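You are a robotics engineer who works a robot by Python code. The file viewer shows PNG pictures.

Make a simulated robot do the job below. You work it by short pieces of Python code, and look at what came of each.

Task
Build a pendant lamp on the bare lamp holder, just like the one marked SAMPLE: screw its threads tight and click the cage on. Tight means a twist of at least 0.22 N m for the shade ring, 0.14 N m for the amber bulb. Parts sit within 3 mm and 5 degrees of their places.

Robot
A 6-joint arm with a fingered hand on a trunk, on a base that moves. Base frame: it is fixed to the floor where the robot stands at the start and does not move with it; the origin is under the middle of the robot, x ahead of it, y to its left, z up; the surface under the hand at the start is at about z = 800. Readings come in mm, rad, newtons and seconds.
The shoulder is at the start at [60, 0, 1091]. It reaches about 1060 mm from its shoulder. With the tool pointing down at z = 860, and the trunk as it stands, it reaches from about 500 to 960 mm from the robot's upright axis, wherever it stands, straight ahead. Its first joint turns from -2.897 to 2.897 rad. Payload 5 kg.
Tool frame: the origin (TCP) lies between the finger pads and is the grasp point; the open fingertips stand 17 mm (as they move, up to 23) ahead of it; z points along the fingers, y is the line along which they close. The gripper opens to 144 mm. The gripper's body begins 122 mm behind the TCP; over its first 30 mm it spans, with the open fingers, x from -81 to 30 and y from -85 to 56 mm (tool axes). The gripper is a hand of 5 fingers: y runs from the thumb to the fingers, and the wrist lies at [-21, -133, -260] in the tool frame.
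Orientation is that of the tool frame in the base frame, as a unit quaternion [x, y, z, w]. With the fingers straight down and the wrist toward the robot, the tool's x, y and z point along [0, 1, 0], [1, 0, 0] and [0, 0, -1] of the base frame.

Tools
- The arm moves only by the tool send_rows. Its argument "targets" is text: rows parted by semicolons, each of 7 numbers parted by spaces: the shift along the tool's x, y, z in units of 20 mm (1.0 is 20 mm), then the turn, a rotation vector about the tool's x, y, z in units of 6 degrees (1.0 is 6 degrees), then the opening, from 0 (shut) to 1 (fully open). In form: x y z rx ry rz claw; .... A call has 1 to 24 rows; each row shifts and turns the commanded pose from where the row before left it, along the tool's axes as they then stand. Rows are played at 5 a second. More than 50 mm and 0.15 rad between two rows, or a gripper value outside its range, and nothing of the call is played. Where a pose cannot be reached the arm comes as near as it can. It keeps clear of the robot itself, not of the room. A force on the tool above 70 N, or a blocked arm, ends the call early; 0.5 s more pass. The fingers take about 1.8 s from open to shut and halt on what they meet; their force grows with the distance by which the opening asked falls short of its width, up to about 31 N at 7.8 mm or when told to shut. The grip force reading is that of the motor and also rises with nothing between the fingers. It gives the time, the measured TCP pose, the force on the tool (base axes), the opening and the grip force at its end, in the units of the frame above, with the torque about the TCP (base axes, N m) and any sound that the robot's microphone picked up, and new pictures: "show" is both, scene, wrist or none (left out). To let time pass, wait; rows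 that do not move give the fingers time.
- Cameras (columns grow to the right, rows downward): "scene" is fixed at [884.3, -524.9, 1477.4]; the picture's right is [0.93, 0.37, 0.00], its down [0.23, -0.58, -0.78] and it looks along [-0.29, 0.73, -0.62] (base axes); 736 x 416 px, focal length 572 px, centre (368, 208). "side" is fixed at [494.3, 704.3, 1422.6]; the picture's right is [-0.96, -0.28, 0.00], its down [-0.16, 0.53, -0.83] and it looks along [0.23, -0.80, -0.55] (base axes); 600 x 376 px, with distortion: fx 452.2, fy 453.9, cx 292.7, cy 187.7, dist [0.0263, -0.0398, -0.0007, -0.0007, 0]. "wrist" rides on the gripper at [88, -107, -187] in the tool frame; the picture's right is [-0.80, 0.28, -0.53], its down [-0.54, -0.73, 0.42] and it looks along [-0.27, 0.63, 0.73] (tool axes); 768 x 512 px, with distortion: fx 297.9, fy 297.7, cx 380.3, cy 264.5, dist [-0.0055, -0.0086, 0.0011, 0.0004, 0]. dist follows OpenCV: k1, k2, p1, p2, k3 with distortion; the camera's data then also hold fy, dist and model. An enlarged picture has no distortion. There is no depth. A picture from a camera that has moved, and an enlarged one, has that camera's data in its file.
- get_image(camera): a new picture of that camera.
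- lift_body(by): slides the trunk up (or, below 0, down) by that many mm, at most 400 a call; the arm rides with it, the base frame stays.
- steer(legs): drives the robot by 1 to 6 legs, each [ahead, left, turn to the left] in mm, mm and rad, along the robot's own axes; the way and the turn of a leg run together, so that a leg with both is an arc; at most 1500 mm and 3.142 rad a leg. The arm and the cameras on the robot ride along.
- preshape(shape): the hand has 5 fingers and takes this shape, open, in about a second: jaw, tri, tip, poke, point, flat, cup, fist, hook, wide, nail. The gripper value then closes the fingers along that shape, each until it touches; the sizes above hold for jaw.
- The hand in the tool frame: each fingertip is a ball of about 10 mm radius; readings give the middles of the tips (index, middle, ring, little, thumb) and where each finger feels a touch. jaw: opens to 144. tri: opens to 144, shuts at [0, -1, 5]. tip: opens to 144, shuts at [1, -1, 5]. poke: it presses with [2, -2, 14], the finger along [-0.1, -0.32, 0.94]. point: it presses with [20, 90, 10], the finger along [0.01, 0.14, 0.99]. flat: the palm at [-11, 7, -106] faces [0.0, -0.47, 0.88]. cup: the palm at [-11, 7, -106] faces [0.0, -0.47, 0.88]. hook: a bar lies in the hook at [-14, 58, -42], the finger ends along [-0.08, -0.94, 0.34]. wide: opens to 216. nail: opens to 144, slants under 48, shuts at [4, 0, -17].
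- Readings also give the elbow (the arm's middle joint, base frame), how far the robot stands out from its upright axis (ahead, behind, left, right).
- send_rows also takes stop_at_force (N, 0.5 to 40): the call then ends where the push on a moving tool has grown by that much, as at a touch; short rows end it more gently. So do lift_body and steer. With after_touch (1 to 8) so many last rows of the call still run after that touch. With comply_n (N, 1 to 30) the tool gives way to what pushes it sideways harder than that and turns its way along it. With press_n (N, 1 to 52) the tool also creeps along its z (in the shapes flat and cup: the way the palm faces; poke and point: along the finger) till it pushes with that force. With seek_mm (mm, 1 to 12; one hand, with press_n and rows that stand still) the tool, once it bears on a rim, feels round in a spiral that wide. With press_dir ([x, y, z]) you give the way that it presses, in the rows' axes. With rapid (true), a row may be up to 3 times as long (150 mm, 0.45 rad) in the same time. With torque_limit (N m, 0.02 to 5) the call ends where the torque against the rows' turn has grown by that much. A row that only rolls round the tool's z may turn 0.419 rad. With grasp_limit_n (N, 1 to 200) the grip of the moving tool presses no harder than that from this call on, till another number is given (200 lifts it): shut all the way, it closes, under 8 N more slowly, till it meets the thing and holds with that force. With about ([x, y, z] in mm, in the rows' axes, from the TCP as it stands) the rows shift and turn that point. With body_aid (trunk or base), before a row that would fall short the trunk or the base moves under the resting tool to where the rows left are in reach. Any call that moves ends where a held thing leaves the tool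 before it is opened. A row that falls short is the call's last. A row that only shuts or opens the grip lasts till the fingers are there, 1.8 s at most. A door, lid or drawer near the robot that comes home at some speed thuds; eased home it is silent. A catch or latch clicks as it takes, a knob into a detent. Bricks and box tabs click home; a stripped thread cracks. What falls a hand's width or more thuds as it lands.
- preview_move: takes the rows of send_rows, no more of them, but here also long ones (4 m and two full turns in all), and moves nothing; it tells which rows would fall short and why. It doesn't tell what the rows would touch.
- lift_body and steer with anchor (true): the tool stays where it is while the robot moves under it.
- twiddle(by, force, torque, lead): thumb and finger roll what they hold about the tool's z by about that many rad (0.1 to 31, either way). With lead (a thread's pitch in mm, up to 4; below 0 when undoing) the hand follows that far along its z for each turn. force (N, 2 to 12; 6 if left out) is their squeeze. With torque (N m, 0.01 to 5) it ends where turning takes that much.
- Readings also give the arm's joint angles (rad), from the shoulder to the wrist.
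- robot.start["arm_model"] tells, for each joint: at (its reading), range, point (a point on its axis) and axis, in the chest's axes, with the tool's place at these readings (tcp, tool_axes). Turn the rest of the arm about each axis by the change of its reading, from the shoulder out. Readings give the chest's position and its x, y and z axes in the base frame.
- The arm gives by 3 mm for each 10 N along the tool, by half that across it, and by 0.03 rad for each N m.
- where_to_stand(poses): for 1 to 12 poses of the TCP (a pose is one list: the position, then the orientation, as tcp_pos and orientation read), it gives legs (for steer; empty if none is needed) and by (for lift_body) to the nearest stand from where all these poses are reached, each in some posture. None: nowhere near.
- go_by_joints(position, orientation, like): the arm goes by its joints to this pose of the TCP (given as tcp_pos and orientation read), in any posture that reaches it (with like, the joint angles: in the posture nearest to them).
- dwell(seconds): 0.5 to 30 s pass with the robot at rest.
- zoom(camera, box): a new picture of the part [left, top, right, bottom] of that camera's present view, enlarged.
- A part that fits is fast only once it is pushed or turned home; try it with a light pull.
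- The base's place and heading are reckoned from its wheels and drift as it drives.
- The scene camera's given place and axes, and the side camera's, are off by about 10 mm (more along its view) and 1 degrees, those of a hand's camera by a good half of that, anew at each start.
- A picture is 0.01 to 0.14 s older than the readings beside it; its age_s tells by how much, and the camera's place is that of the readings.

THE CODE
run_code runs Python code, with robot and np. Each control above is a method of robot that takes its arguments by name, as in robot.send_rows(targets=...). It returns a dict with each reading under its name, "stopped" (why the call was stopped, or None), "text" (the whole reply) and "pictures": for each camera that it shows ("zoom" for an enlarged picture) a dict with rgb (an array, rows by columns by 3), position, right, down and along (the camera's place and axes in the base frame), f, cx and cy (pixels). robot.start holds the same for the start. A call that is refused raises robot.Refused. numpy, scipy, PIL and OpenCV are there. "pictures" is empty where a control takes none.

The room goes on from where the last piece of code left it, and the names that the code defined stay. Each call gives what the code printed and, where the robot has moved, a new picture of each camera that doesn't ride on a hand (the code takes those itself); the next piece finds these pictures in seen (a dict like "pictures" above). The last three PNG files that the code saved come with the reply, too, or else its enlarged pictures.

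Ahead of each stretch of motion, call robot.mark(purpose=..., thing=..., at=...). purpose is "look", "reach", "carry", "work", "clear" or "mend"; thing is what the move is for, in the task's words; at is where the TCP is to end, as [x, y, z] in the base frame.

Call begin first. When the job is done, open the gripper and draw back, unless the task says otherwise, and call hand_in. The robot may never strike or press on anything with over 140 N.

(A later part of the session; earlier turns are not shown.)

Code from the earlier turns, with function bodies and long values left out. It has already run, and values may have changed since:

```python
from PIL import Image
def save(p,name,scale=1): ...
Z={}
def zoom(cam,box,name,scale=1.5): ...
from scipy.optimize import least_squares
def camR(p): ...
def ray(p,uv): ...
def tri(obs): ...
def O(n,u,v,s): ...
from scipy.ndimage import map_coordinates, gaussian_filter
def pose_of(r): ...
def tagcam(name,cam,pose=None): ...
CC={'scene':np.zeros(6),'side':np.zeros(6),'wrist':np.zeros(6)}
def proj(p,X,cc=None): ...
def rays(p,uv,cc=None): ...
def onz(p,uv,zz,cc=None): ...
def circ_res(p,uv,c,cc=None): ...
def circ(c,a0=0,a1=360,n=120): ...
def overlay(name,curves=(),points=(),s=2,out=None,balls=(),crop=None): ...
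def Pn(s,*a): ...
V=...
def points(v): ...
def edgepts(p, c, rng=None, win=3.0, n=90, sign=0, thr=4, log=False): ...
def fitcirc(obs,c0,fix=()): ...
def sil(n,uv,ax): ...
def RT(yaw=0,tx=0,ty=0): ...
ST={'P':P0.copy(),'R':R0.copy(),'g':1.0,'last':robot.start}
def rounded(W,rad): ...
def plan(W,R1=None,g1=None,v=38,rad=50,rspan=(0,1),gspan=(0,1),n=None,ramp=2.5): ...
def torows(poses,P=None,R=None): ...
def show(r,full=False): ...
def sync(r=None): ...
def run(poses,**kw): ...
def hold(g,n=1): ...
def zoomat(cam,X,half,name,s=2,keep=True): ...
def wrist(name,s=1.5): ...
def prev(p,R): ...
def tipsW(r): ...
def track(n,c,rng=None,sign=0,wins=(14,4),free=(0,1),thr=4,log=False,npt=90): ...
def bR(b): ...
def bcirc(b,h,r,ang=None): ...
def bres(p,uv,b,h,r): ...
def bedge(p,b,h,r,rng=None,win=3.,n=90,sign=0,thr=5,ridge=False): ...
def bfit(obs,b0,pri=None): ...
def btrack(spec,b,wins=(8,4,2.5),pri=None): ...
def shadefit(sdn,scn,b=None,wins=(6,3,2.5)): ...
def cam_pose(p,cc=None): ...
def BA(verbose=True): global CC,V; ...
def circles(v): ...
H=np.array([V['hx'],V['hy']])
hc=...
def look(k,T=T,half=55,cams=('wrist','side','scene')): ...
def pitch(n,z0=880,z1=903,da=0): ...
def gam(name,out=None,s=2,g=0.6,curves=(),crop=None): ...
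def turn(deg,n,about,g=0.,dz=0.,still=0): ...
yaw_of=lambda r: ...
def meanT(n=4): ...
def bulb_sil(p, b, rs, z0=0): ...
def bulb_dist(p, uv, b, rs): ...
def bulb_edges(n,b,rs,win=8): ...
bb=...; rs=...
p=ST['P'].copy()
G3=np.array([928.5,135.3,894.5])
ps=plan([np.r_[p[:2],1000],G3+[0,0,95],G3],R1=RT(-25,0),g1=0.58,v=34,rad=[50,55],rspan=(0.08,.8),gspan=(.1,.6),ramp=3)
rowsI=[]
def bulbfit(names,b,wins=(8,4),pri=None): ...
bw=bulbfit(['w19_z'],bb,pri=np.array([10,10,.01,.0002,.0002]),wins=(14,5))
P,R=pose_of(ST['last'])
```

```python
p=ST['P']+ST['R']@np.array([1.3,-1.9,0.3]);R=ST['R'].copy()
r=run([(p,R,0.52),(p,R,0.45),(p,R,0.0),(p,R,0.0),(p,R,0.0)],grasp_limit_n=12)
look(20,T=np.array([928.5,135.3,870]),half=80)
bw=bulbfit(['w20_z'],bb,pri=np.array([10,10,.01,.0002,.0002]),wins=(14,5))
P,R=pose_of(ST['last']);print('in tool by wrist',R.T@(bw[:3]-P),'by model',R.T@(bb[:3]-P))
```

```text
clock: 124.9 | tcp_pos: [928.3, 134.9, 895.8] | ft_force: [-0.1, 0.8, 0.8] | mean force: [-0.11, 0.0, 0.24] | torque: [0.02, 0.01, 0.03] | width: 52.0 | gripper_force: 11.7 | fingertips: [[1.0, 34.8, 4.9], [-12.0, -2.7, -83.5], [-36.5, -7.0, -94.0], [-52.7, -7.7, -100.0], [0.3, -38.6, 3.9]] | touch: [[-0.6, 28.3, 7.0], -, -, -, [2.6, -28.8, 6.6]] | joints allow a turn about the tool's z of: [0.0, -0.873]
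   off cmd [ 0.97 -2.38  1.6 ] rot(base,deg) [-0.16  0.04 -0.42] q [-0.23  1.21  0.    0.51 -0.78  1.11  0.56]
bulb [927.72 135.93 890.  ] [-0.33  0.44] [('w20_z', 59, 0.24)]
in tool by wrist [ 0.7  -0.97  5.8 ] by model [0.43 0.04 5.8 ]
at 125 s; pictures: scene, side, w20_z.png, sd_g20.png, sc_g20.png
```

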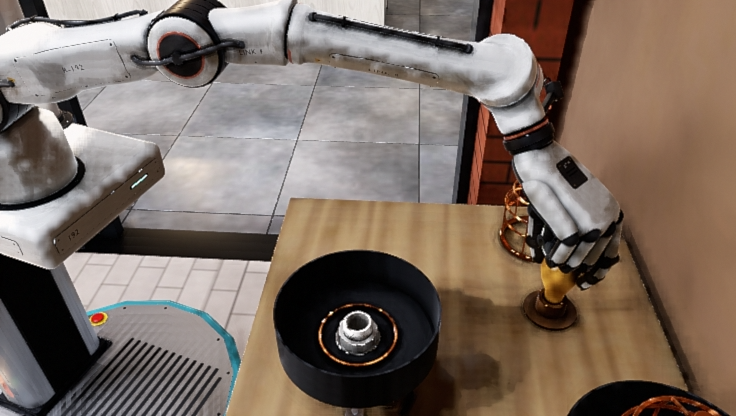

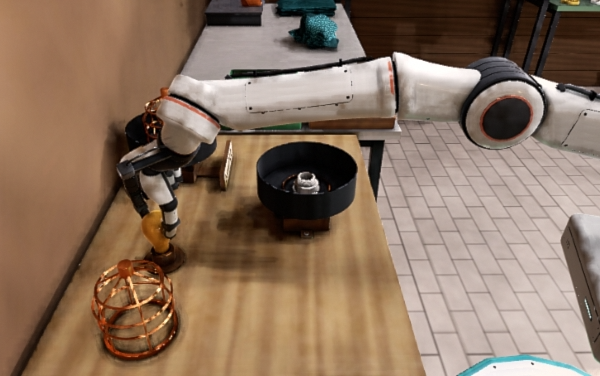

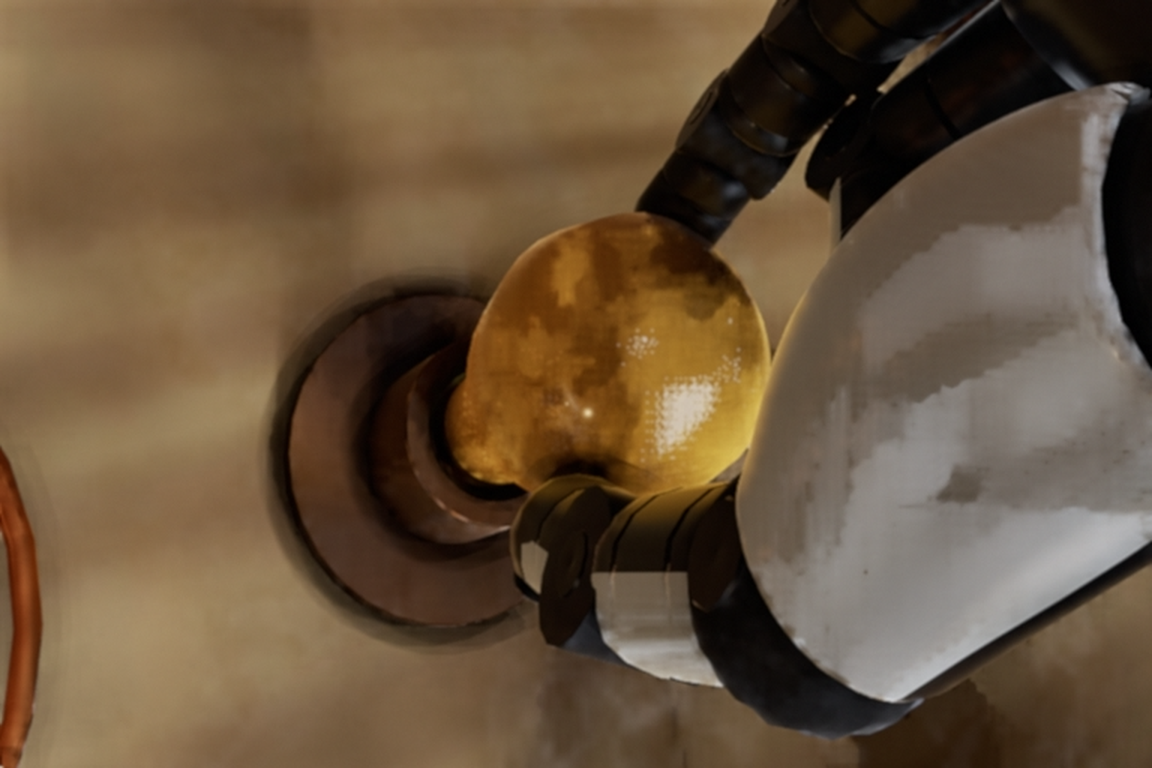

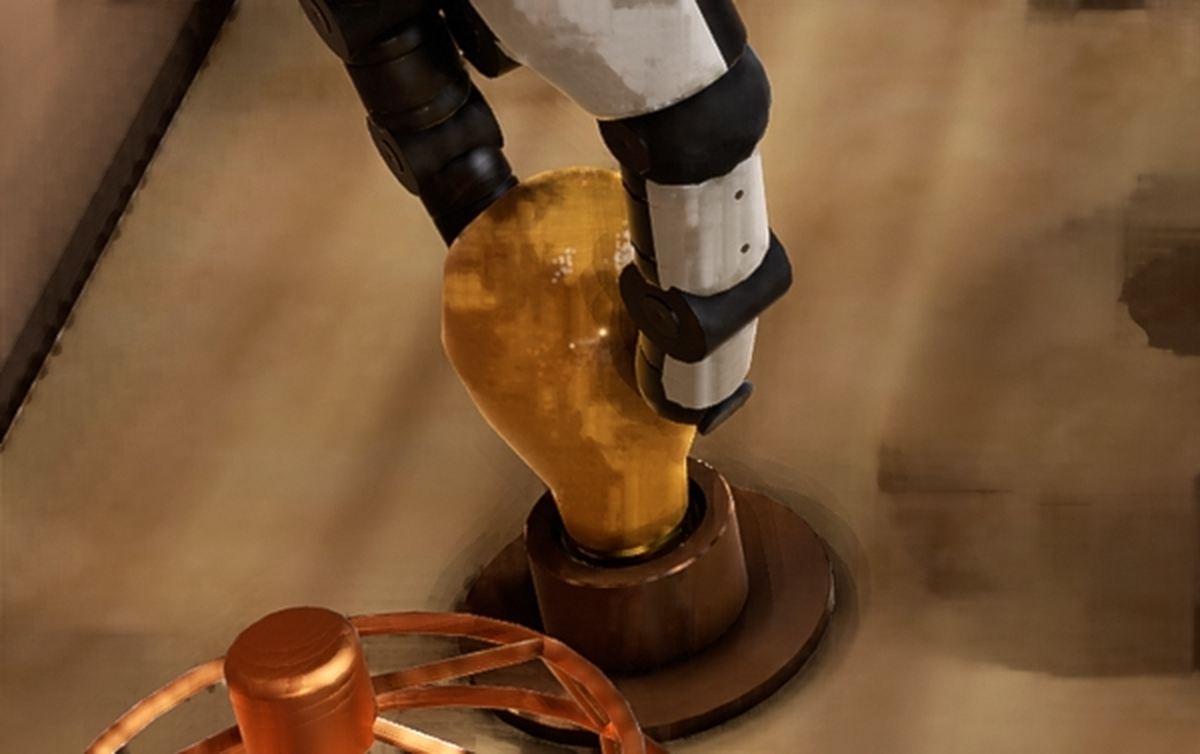

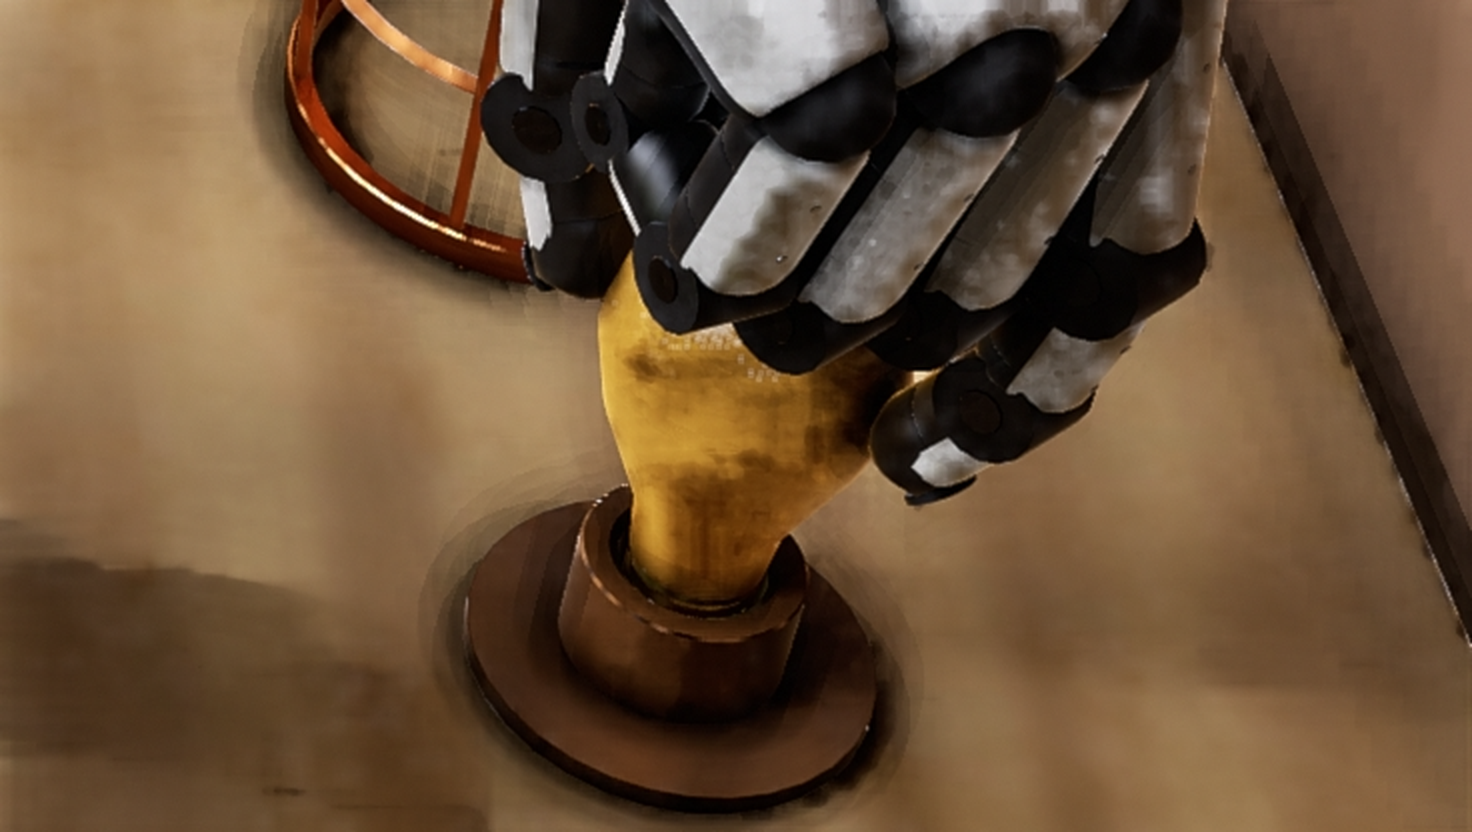

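```python
robot.mark(purpose='carry',thing='amber bulb',at=[696,-80,980])
p=ST['P'].copy();R=ST['R'].copy()
r=run([(p+[0,0,d],R,0.) for d in[2,7,15,25,36,46,54]])
look(21,T=np.array([928.5,135.3,895]),half=90,cams=('side','scene'))
```

```text
clock: 126.7 | tcp_pos: [928.6, 135.0, 949.7] | ft_force: [0.2, -0.7, -0.7] | torque: [-0.04, -0.03, 0.03] | width: 52.3 | gripper_force: 12.4 | fingertips: [[1.0, 34.8, 4.9], [-12.0, -2.7, -83.5], [-36.5, -7.0, -94.0], [-52.7, -7.7, -100.0], [0.8, -36.8, 3.9]] | touch: [[-0.7, 27.9, 7.1], -, -, -, [2.8, -29.1, 6.2]] | joints allow a turn about the tool's z of: [0.0, -0.873]
   off cmd [ 1.27 -2.28  1.5 ] rot(base,deg) [-0.16  0.04 -0.42] q [-0.23  1.23  0.    0.35 -0.79  1.27  0.43]
at 127 s; pictures: scene, side, sd_g21.png, sc_g21.png
```

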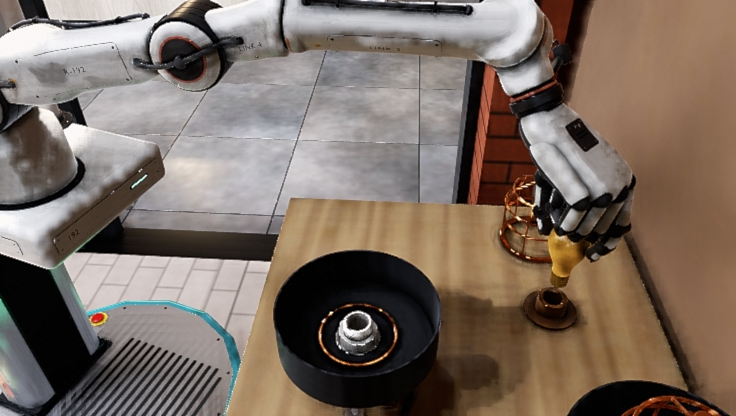

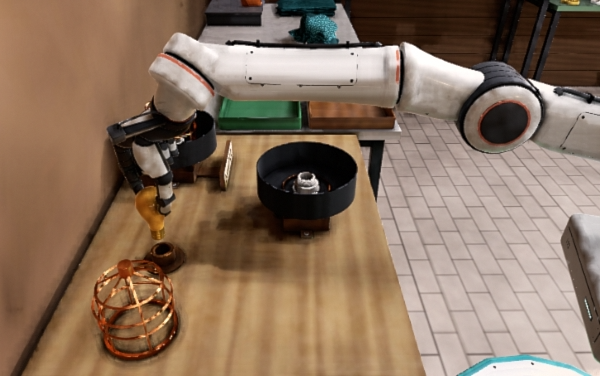

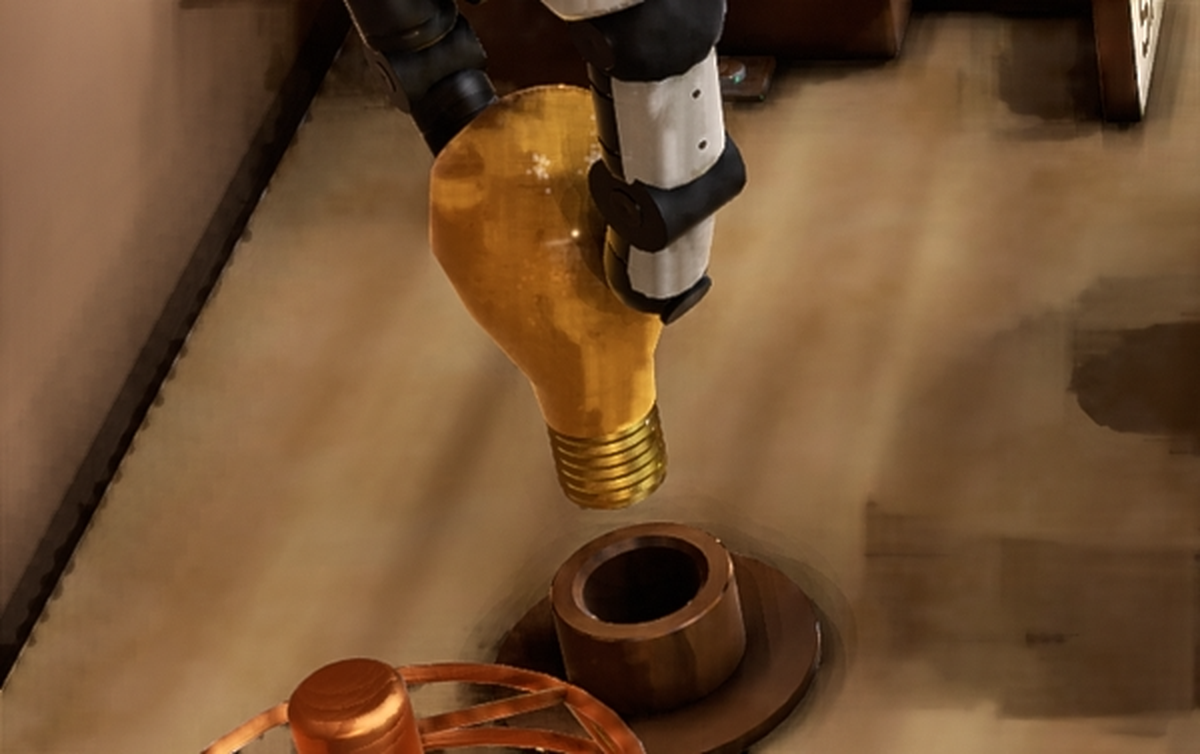

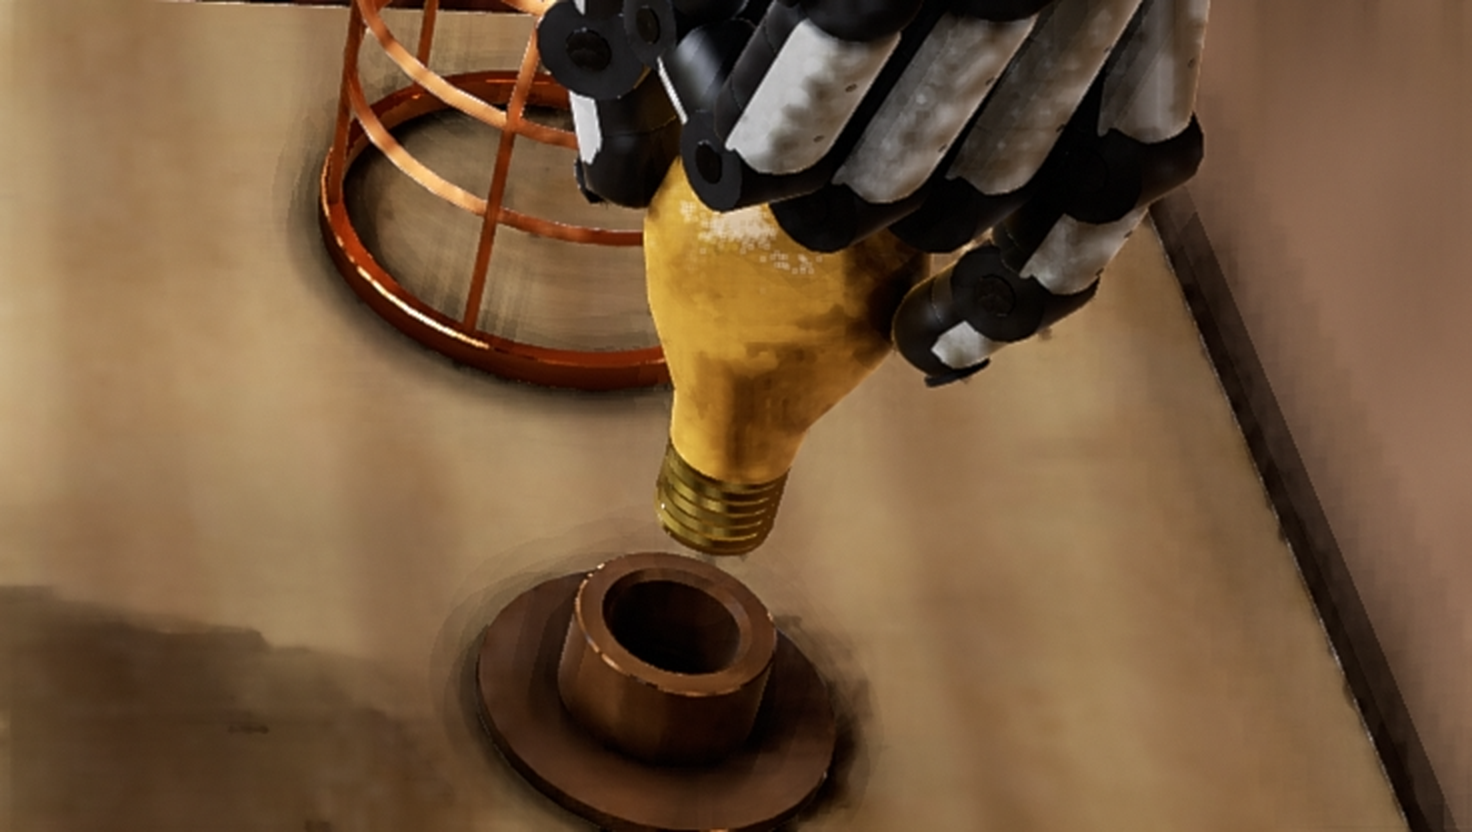

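```python
off=np.array([0.7,-1.2,1.2])  # measured minus commanded, expected
T=np.array([H[0]+0.6,H[1]-0.8,1012.])-off
p=ST['P'].copy()
ps=plan([[835,50,1058],T+[0,0,50],T],v=30,rad=[70,45],ramp=3);print(len(ps));print(np.array([q[0] for q in ps]).round())
print(robot.preview_move(targets=torows(ps))['text'])
r=run(ps)
look(22,T=np.array([H[0],H[1],955]),half=80)
```

```text
16
[[ 923.  134.  953.]
 [ 914.  125.  964.]
 [ 900.  111.  981.]
 [ 884.   97.  999.]
 [ 868.   82. 1018.]
 [ 851.   65. 1034.]
 [ 833.   48. 1046.]
 [ 813.   29. 1055.]
 [ 792.   10. 1059.]
 [ 771.   -9. 1059.]
 [ 750.  -29. 1060.]
 [ 729.  -48. 1060.]
 [ 709.  -67. 1054.]
 [ 698.  -78. 1034.]
 [ 696.  -79. 1018.]
 [ 696.  -79. 1011.]]
every row is in reach
fingertips at the last pose, as now bent (base frame): [[727.0, -95.0, 1007.0], [687.0, -91.0, 1095.0], [673.0, -111.0, 1104.0], [665.0, -126.0, 1111.0], [662.0, -64.0, 1008.0]]
clock: 130.8 | tcp_pos: [695.0, -80.5, 1012.5] | ft_force: [-0.5, 0.0, -0.4] | torque: [0.04, -0.02, 0.0] | width: 52.3 | gripper_force: 12.0 | fingertips: [[1.0, 34.8, 4.9], [-12.0, -2.7, -83.5], [-36.0, -6.5, -92.7], [-52.7, -7.7, -100.0], [0.8, -36.8, 3.9]] | touch: [[0.2, 27.8, 6.8], -, -, -, [3.3, -29.3, 5.0]] | joints allow a turn about the tool's z of: [2.094, -0.175]
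   off cmd [-0.84 -1.06  1.7 ] rot(base,deg) [-0.16  0.04 -0.42] q [ 0.08  0.24  0.    1.8  -0.59  0.61  0.52]
at 131 s; pictures: scene, side, w22_z.png, sd_g22.png, sc_g22.png
```

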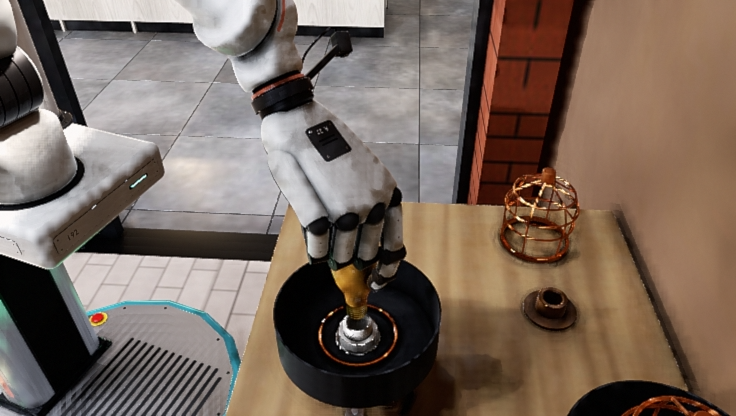

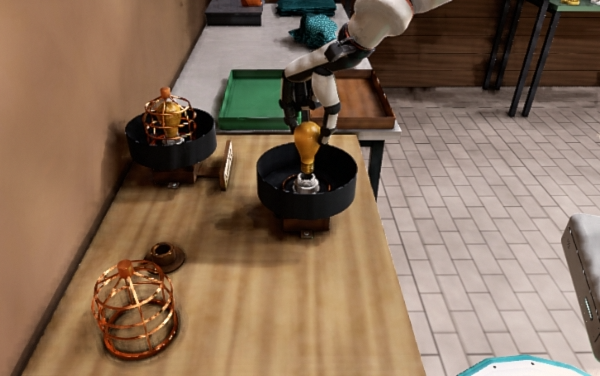

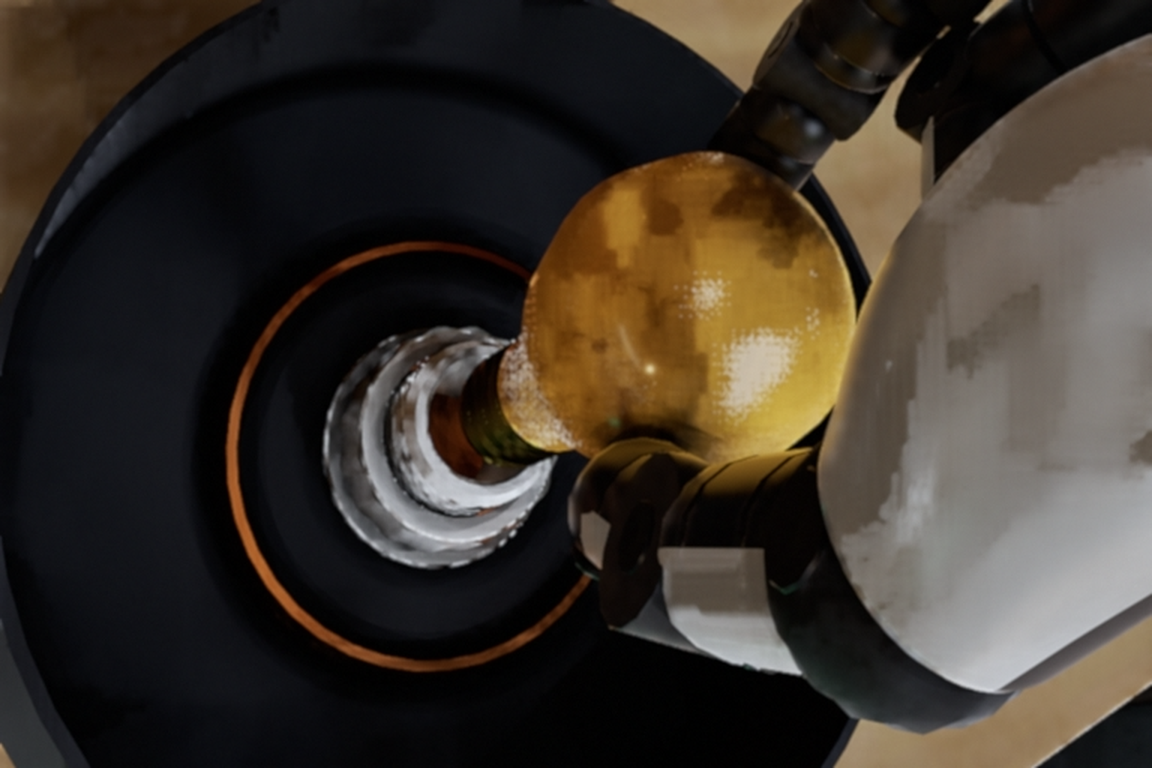

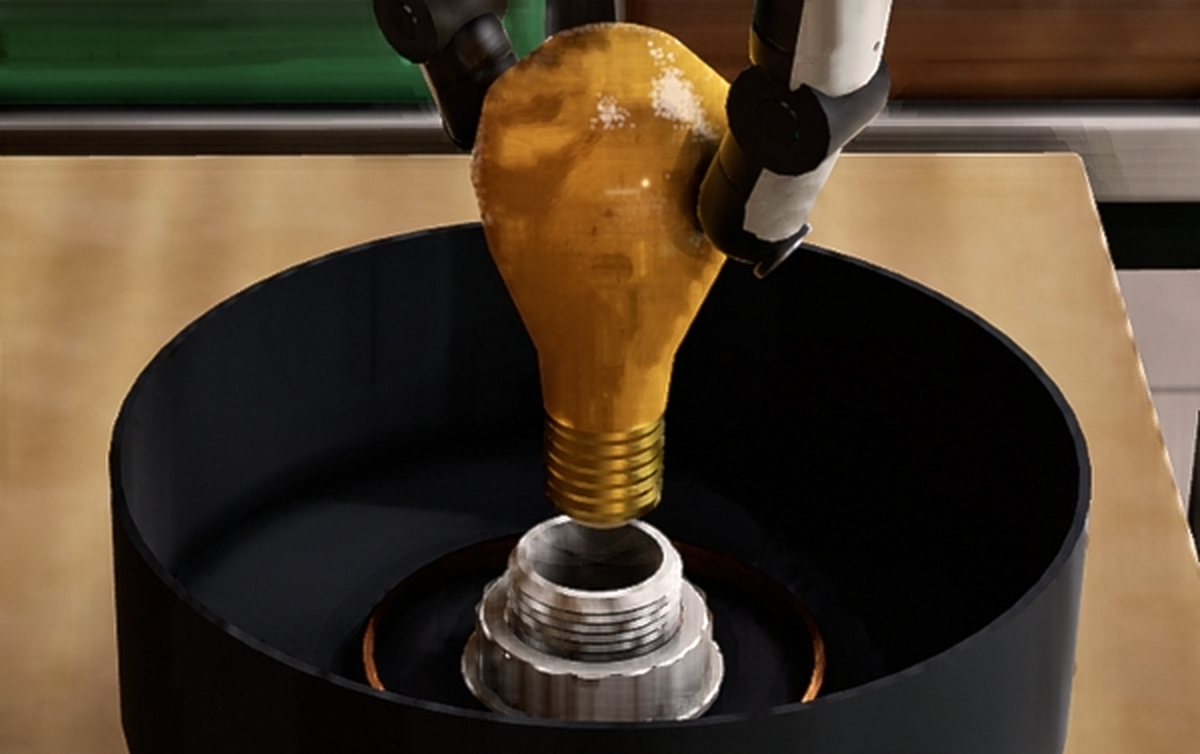

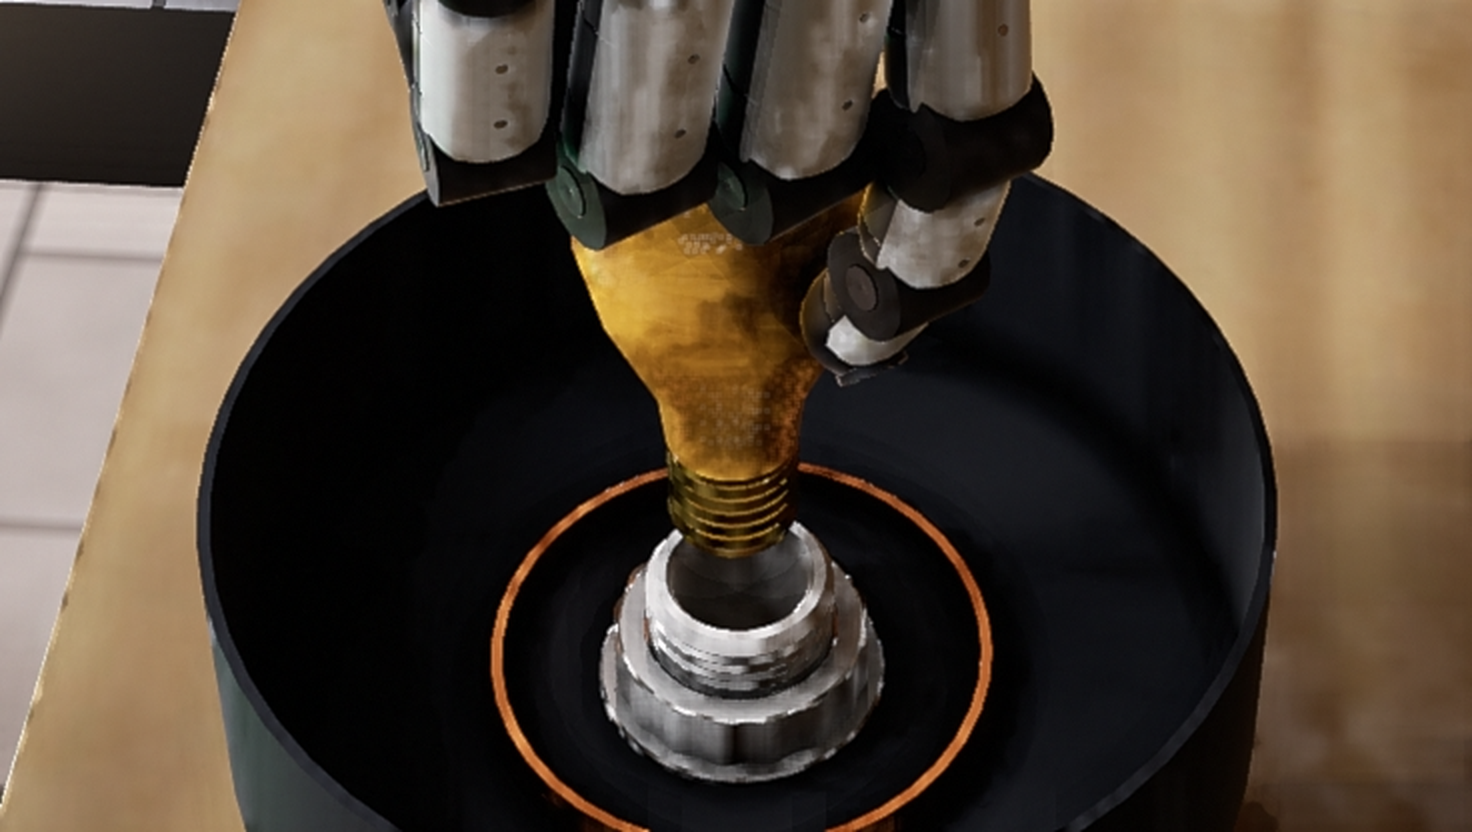

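```python
b22=bulbfit(['sd_g22','sc_g22','w22_z'],[694.5,-80,1007,0,0],wins=(10,4))
zoomat('side',[H[0],H[1],925],35,'sd_b22');zoomat('scene',[H[0],H[1],925],35,'sc_b22');zoomat('wrist',[H[0],H[1],925],35,'w22_b');Z['w22_b']['pid']='p22'
for n in['sd_b22','sc_b22','w22_b']: overlay(n,[bcirc(b22,-61,13.2),bcirc(b22,-82,13.2),bulb_sil(Z[n],b22,rs),hc[0]],s=1.5 if n[0]=='w' else 2)
print('base at',b22[:3]+bR(b22)[:,2]*-82)
```

```text
bulb [ 697.07  -83.6  1004.77] [13.66  5.85] [('sd_g22', 97, 0.42), ('sc_g22', 63, 0.41), ('w22_z', 42, 0.55)]
base at [688.79 -64.27 925.51]
at 131 s; pictures: ov_sd_b22.png, ov_sc_b22.png, ov_w22_b.png
```

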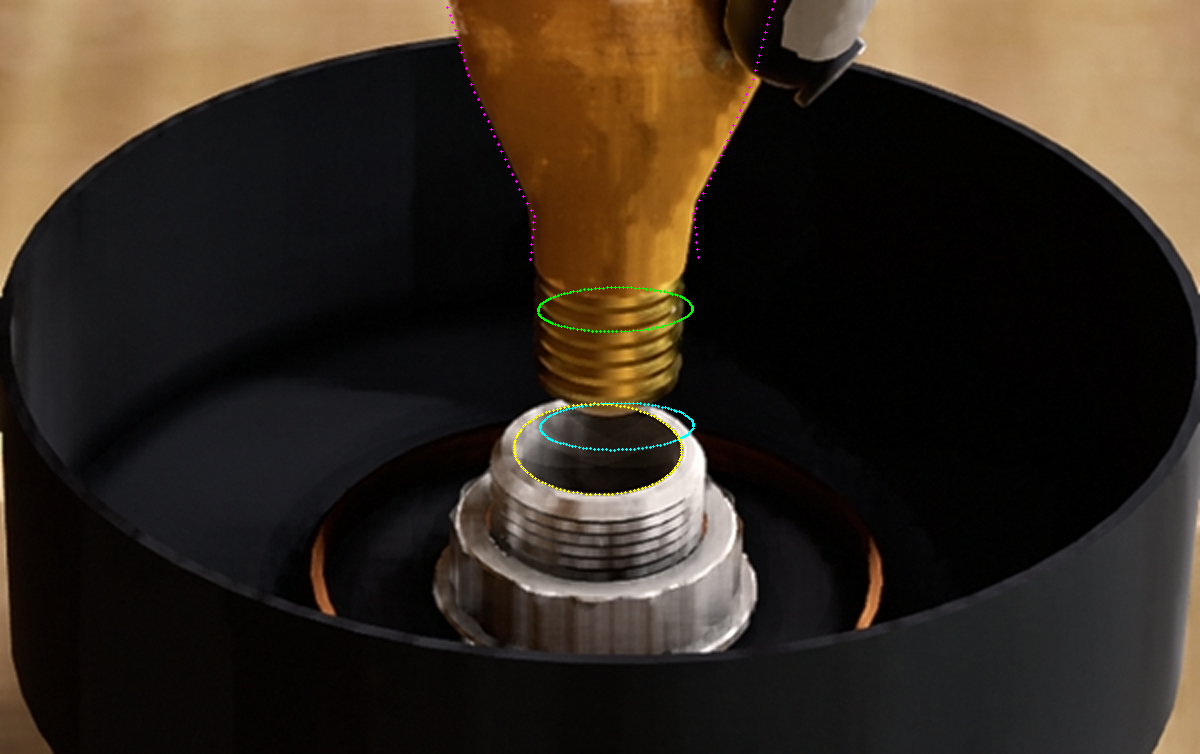

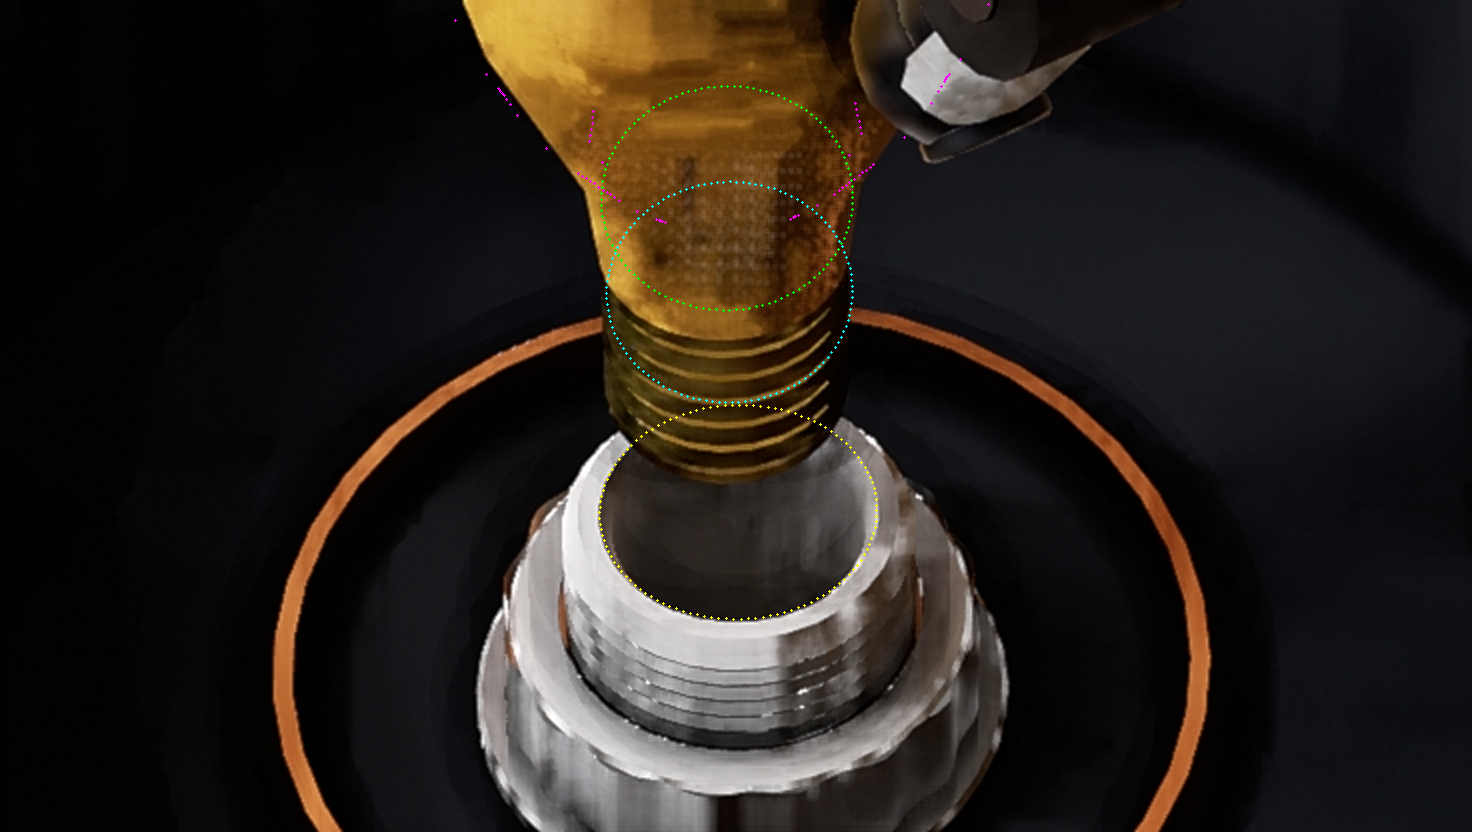

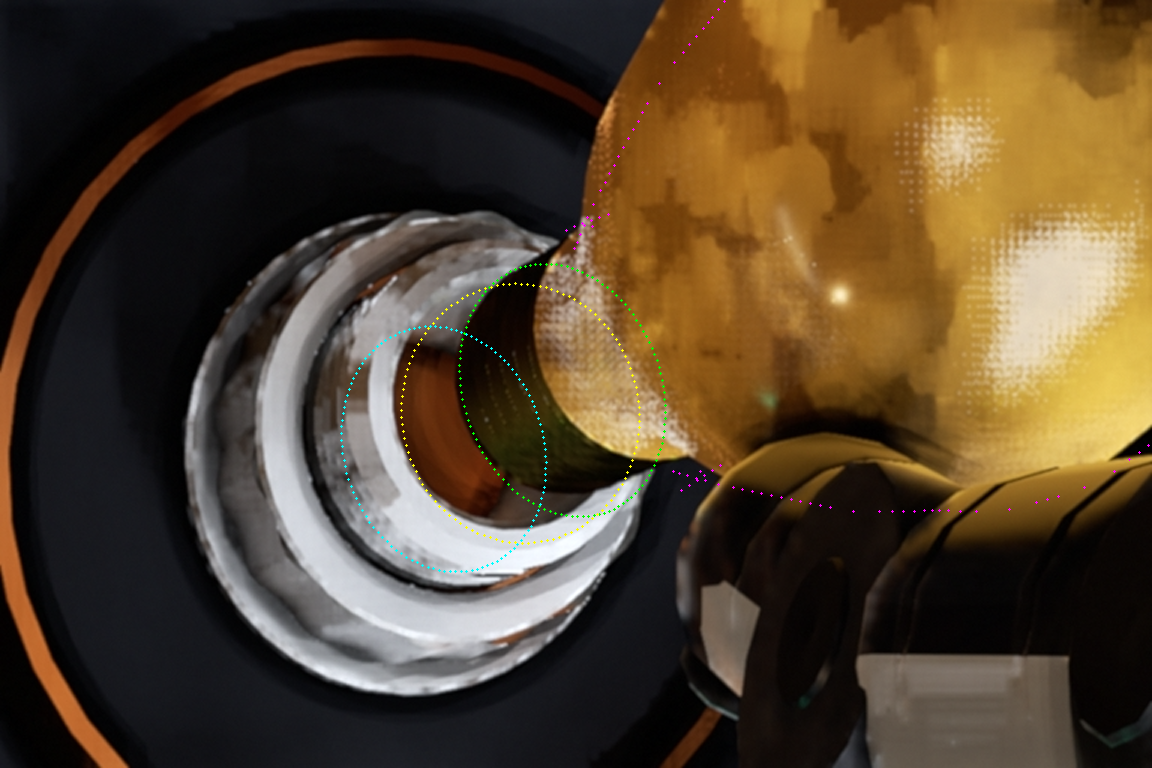

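```python
# collar in fixed cameras
bc,_=btrack([('sc_ringdone',9.7,50.0,None,'r'),('sd_ringdone',9.7,50,[(90,20),(-90,20)],'r')],np.array([695.5,-79,876,0,0.]),wins=(8,4),pri=np.array([5,5,1,.001,.001]))
def fixwrist(names,pid,extra_h=True):
    CC[pid]=np.zeros(6);n=names[0]
    for w in(12,4):
        uv=bedge(Z[n],bc,9.7,50,win=w,ridge=5,thr=12)
        def f(x):
            CC[pid]=x;return np.r_[bres(Z[n],uv,bc,9.7,50)/3,x/np.array([.8,.8,.8,.003,.003,.003])]
        CC[pid]=least_squares(f,CC[pid],loss='cauchy',x_scale=[1,1,1,.004,.004,.004]).x
    print(pid,CC[pid][:3],np.degrees(CC[pid][3:]),len(uv),np.median(np.abs(bres(Z[n],uv,bc,9.7,50))))
fixwrist(['w22_z'],'p22')
J=[('sd_b22',Pn(2,536,270,685,272,610,296,570,290,650,290)),('sc_b22',Pn(2,730,341,660,325,800,325,604,262,851,262)),('w22_b',Pn(1.5,535,330,545,385,580,430,630,455,548,265))]
cj,e=fitcirc(J,(694.5,-80,945,13.1));print(cj,e)
Bt=[('sd_b22',Pn(2,538,372,683,370,610,403)),('sc_b22',Pn(2,730,480,604,385,849,385)),('w22_b',Pn(1.5,459,370,470,430,500,472,560,492,475,315))]
cb,e=fitcirc(Bt,(694.5,-80,925,13.1));print(cb,e)
P,R=pose_of(ST['last']);print('grip centre',P+R@[.7,-1,5.8],H)
for n in['sd_b22','sc_b22','w22_b']: overlay(n,[circ(cj),circ(cb),hc[0],bcirc(bc,9.7,50)],s=1.5 if n[0]=='w' else 2)
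```

```text
body [695.39 -78.69 876.42] tilt deg [-0.42 -0.02] med res 0.8 [('sc_ringdone', 90, 0.11), ('sd_ringdone', 20, -0.22)]
p22 [-1.52 -1.74 -0.2 ] [-0.03  0.04  0.  ] 66 0.168106949611587
[694.72 -78.9  949.96  13.27] 1.2594582709060471
[694.35 -79.06 928.11  12.78] 1.1486365122174245
grip centre [ 694.39  -79.45 1006.7 ] [695.94 -79.84]
at 131 s; pictures: ov_sd_b22.png, ov_sc_b22.png, ov_w22_b.png
```

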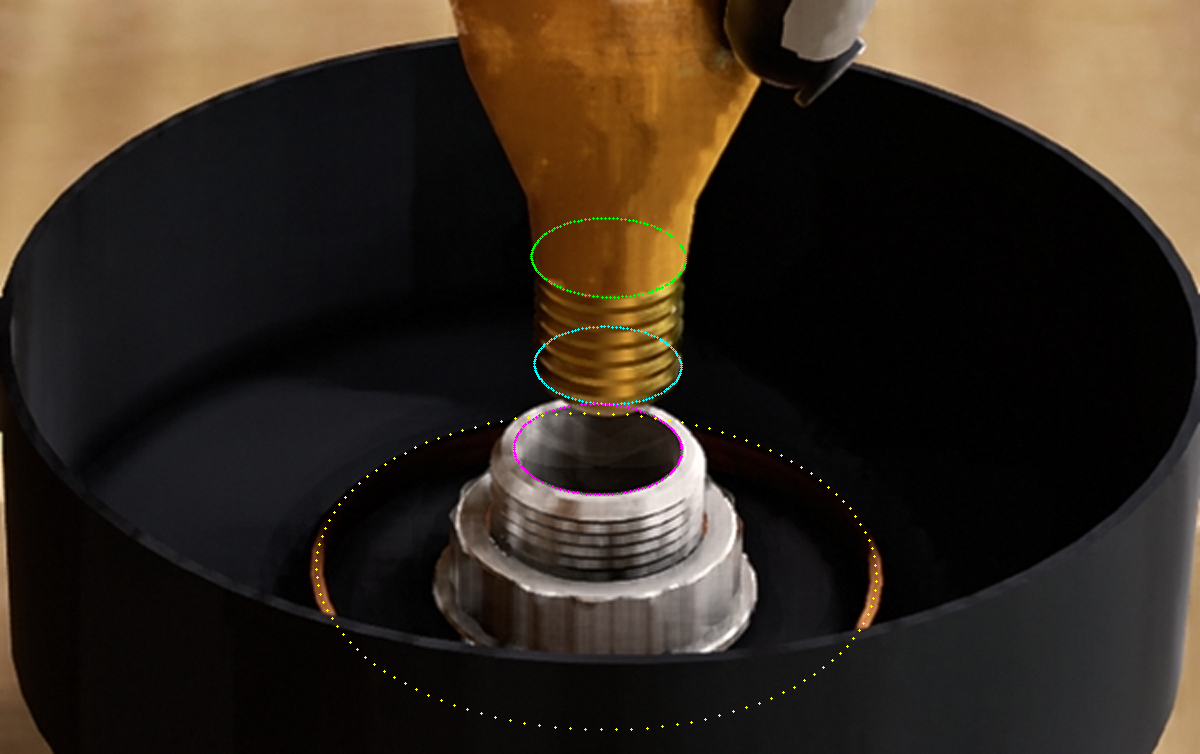

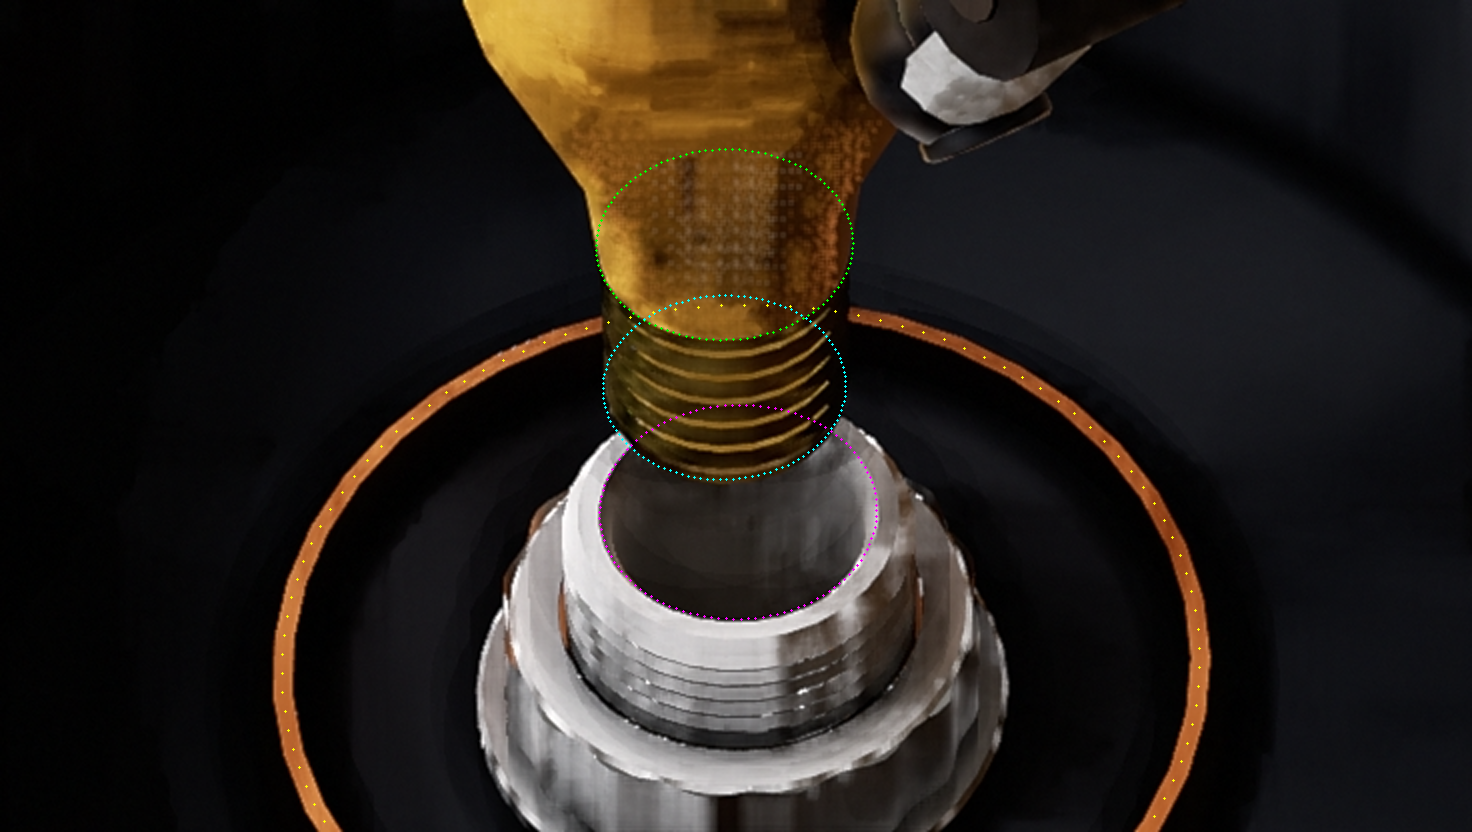

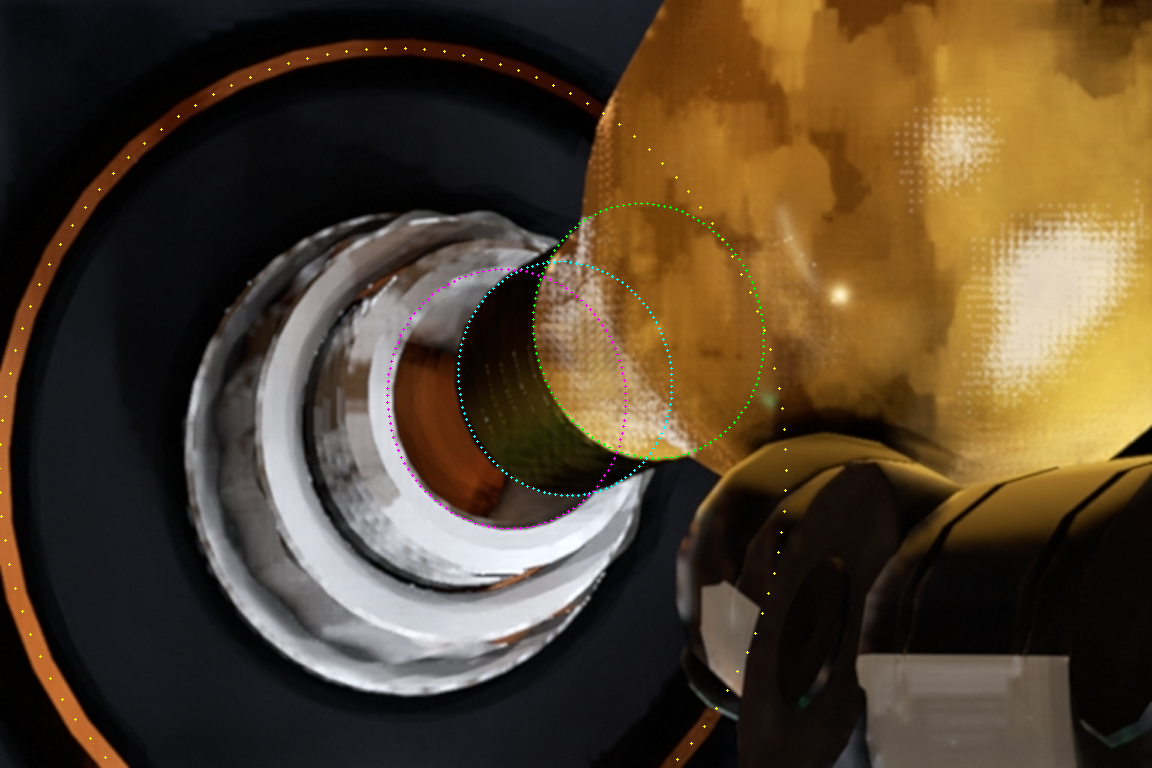

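```python
p1=ST['P']+[1.5,-0.7,-6];R=ST['R'].copy()
ps=[(ST['P']+[1.0,-0.5,-2.5],R,0.),(p1,R,0.)]+[(p1-[0,0,d],R,0.) for d in np.arange(2.5,36,2.5)]
r=run(ps,stop_at_force=3)
look(23,T=np.array([H[0],H[1],945]),half=70)
```

```text
clock: 134.0 | tcp_pos: [697.2, -81.3, 984.0] | ft_force: [-0.6, -0.2, 2.0] | torque: [-0.02, -0.01, 0.01] | width: 52.6 | gripper_force: 12.7 | fingertips: [[1.0, 34.8, 4.9], [-12.0, -2.7, -83.5], [-36.0, -6.5, -92.7], [-52.7, -7.7, -100.0], [0.8, -36.8, 3.9]] | touch: [[-0.1, 28.8, 6.5], -, -, -, [3.5, -28.6, 4.6]] | joints allow a turn about the tool's z of: [2.094, 0.0] | stopped in row 13: the force on the tool changed by as much as was asked; the commanded pose now lies on the row's line, as far along as the tool got
   off cmd [-0.14 -1.16 14.2 ] rot(base,deg) [-0.16  0.04 -0.42] q [ 0.09  0.28  0.    1.83 -0.63  0.54  0.59]
STOP/sync: stopped in row 13: the force on the tool changed by as much as was asked; the commanded pose now lies on the row's line, as far along as the tool got
at 134 s; pictures: scene, side, w23_z.png, sd_g23.png, sc_g23.png
```

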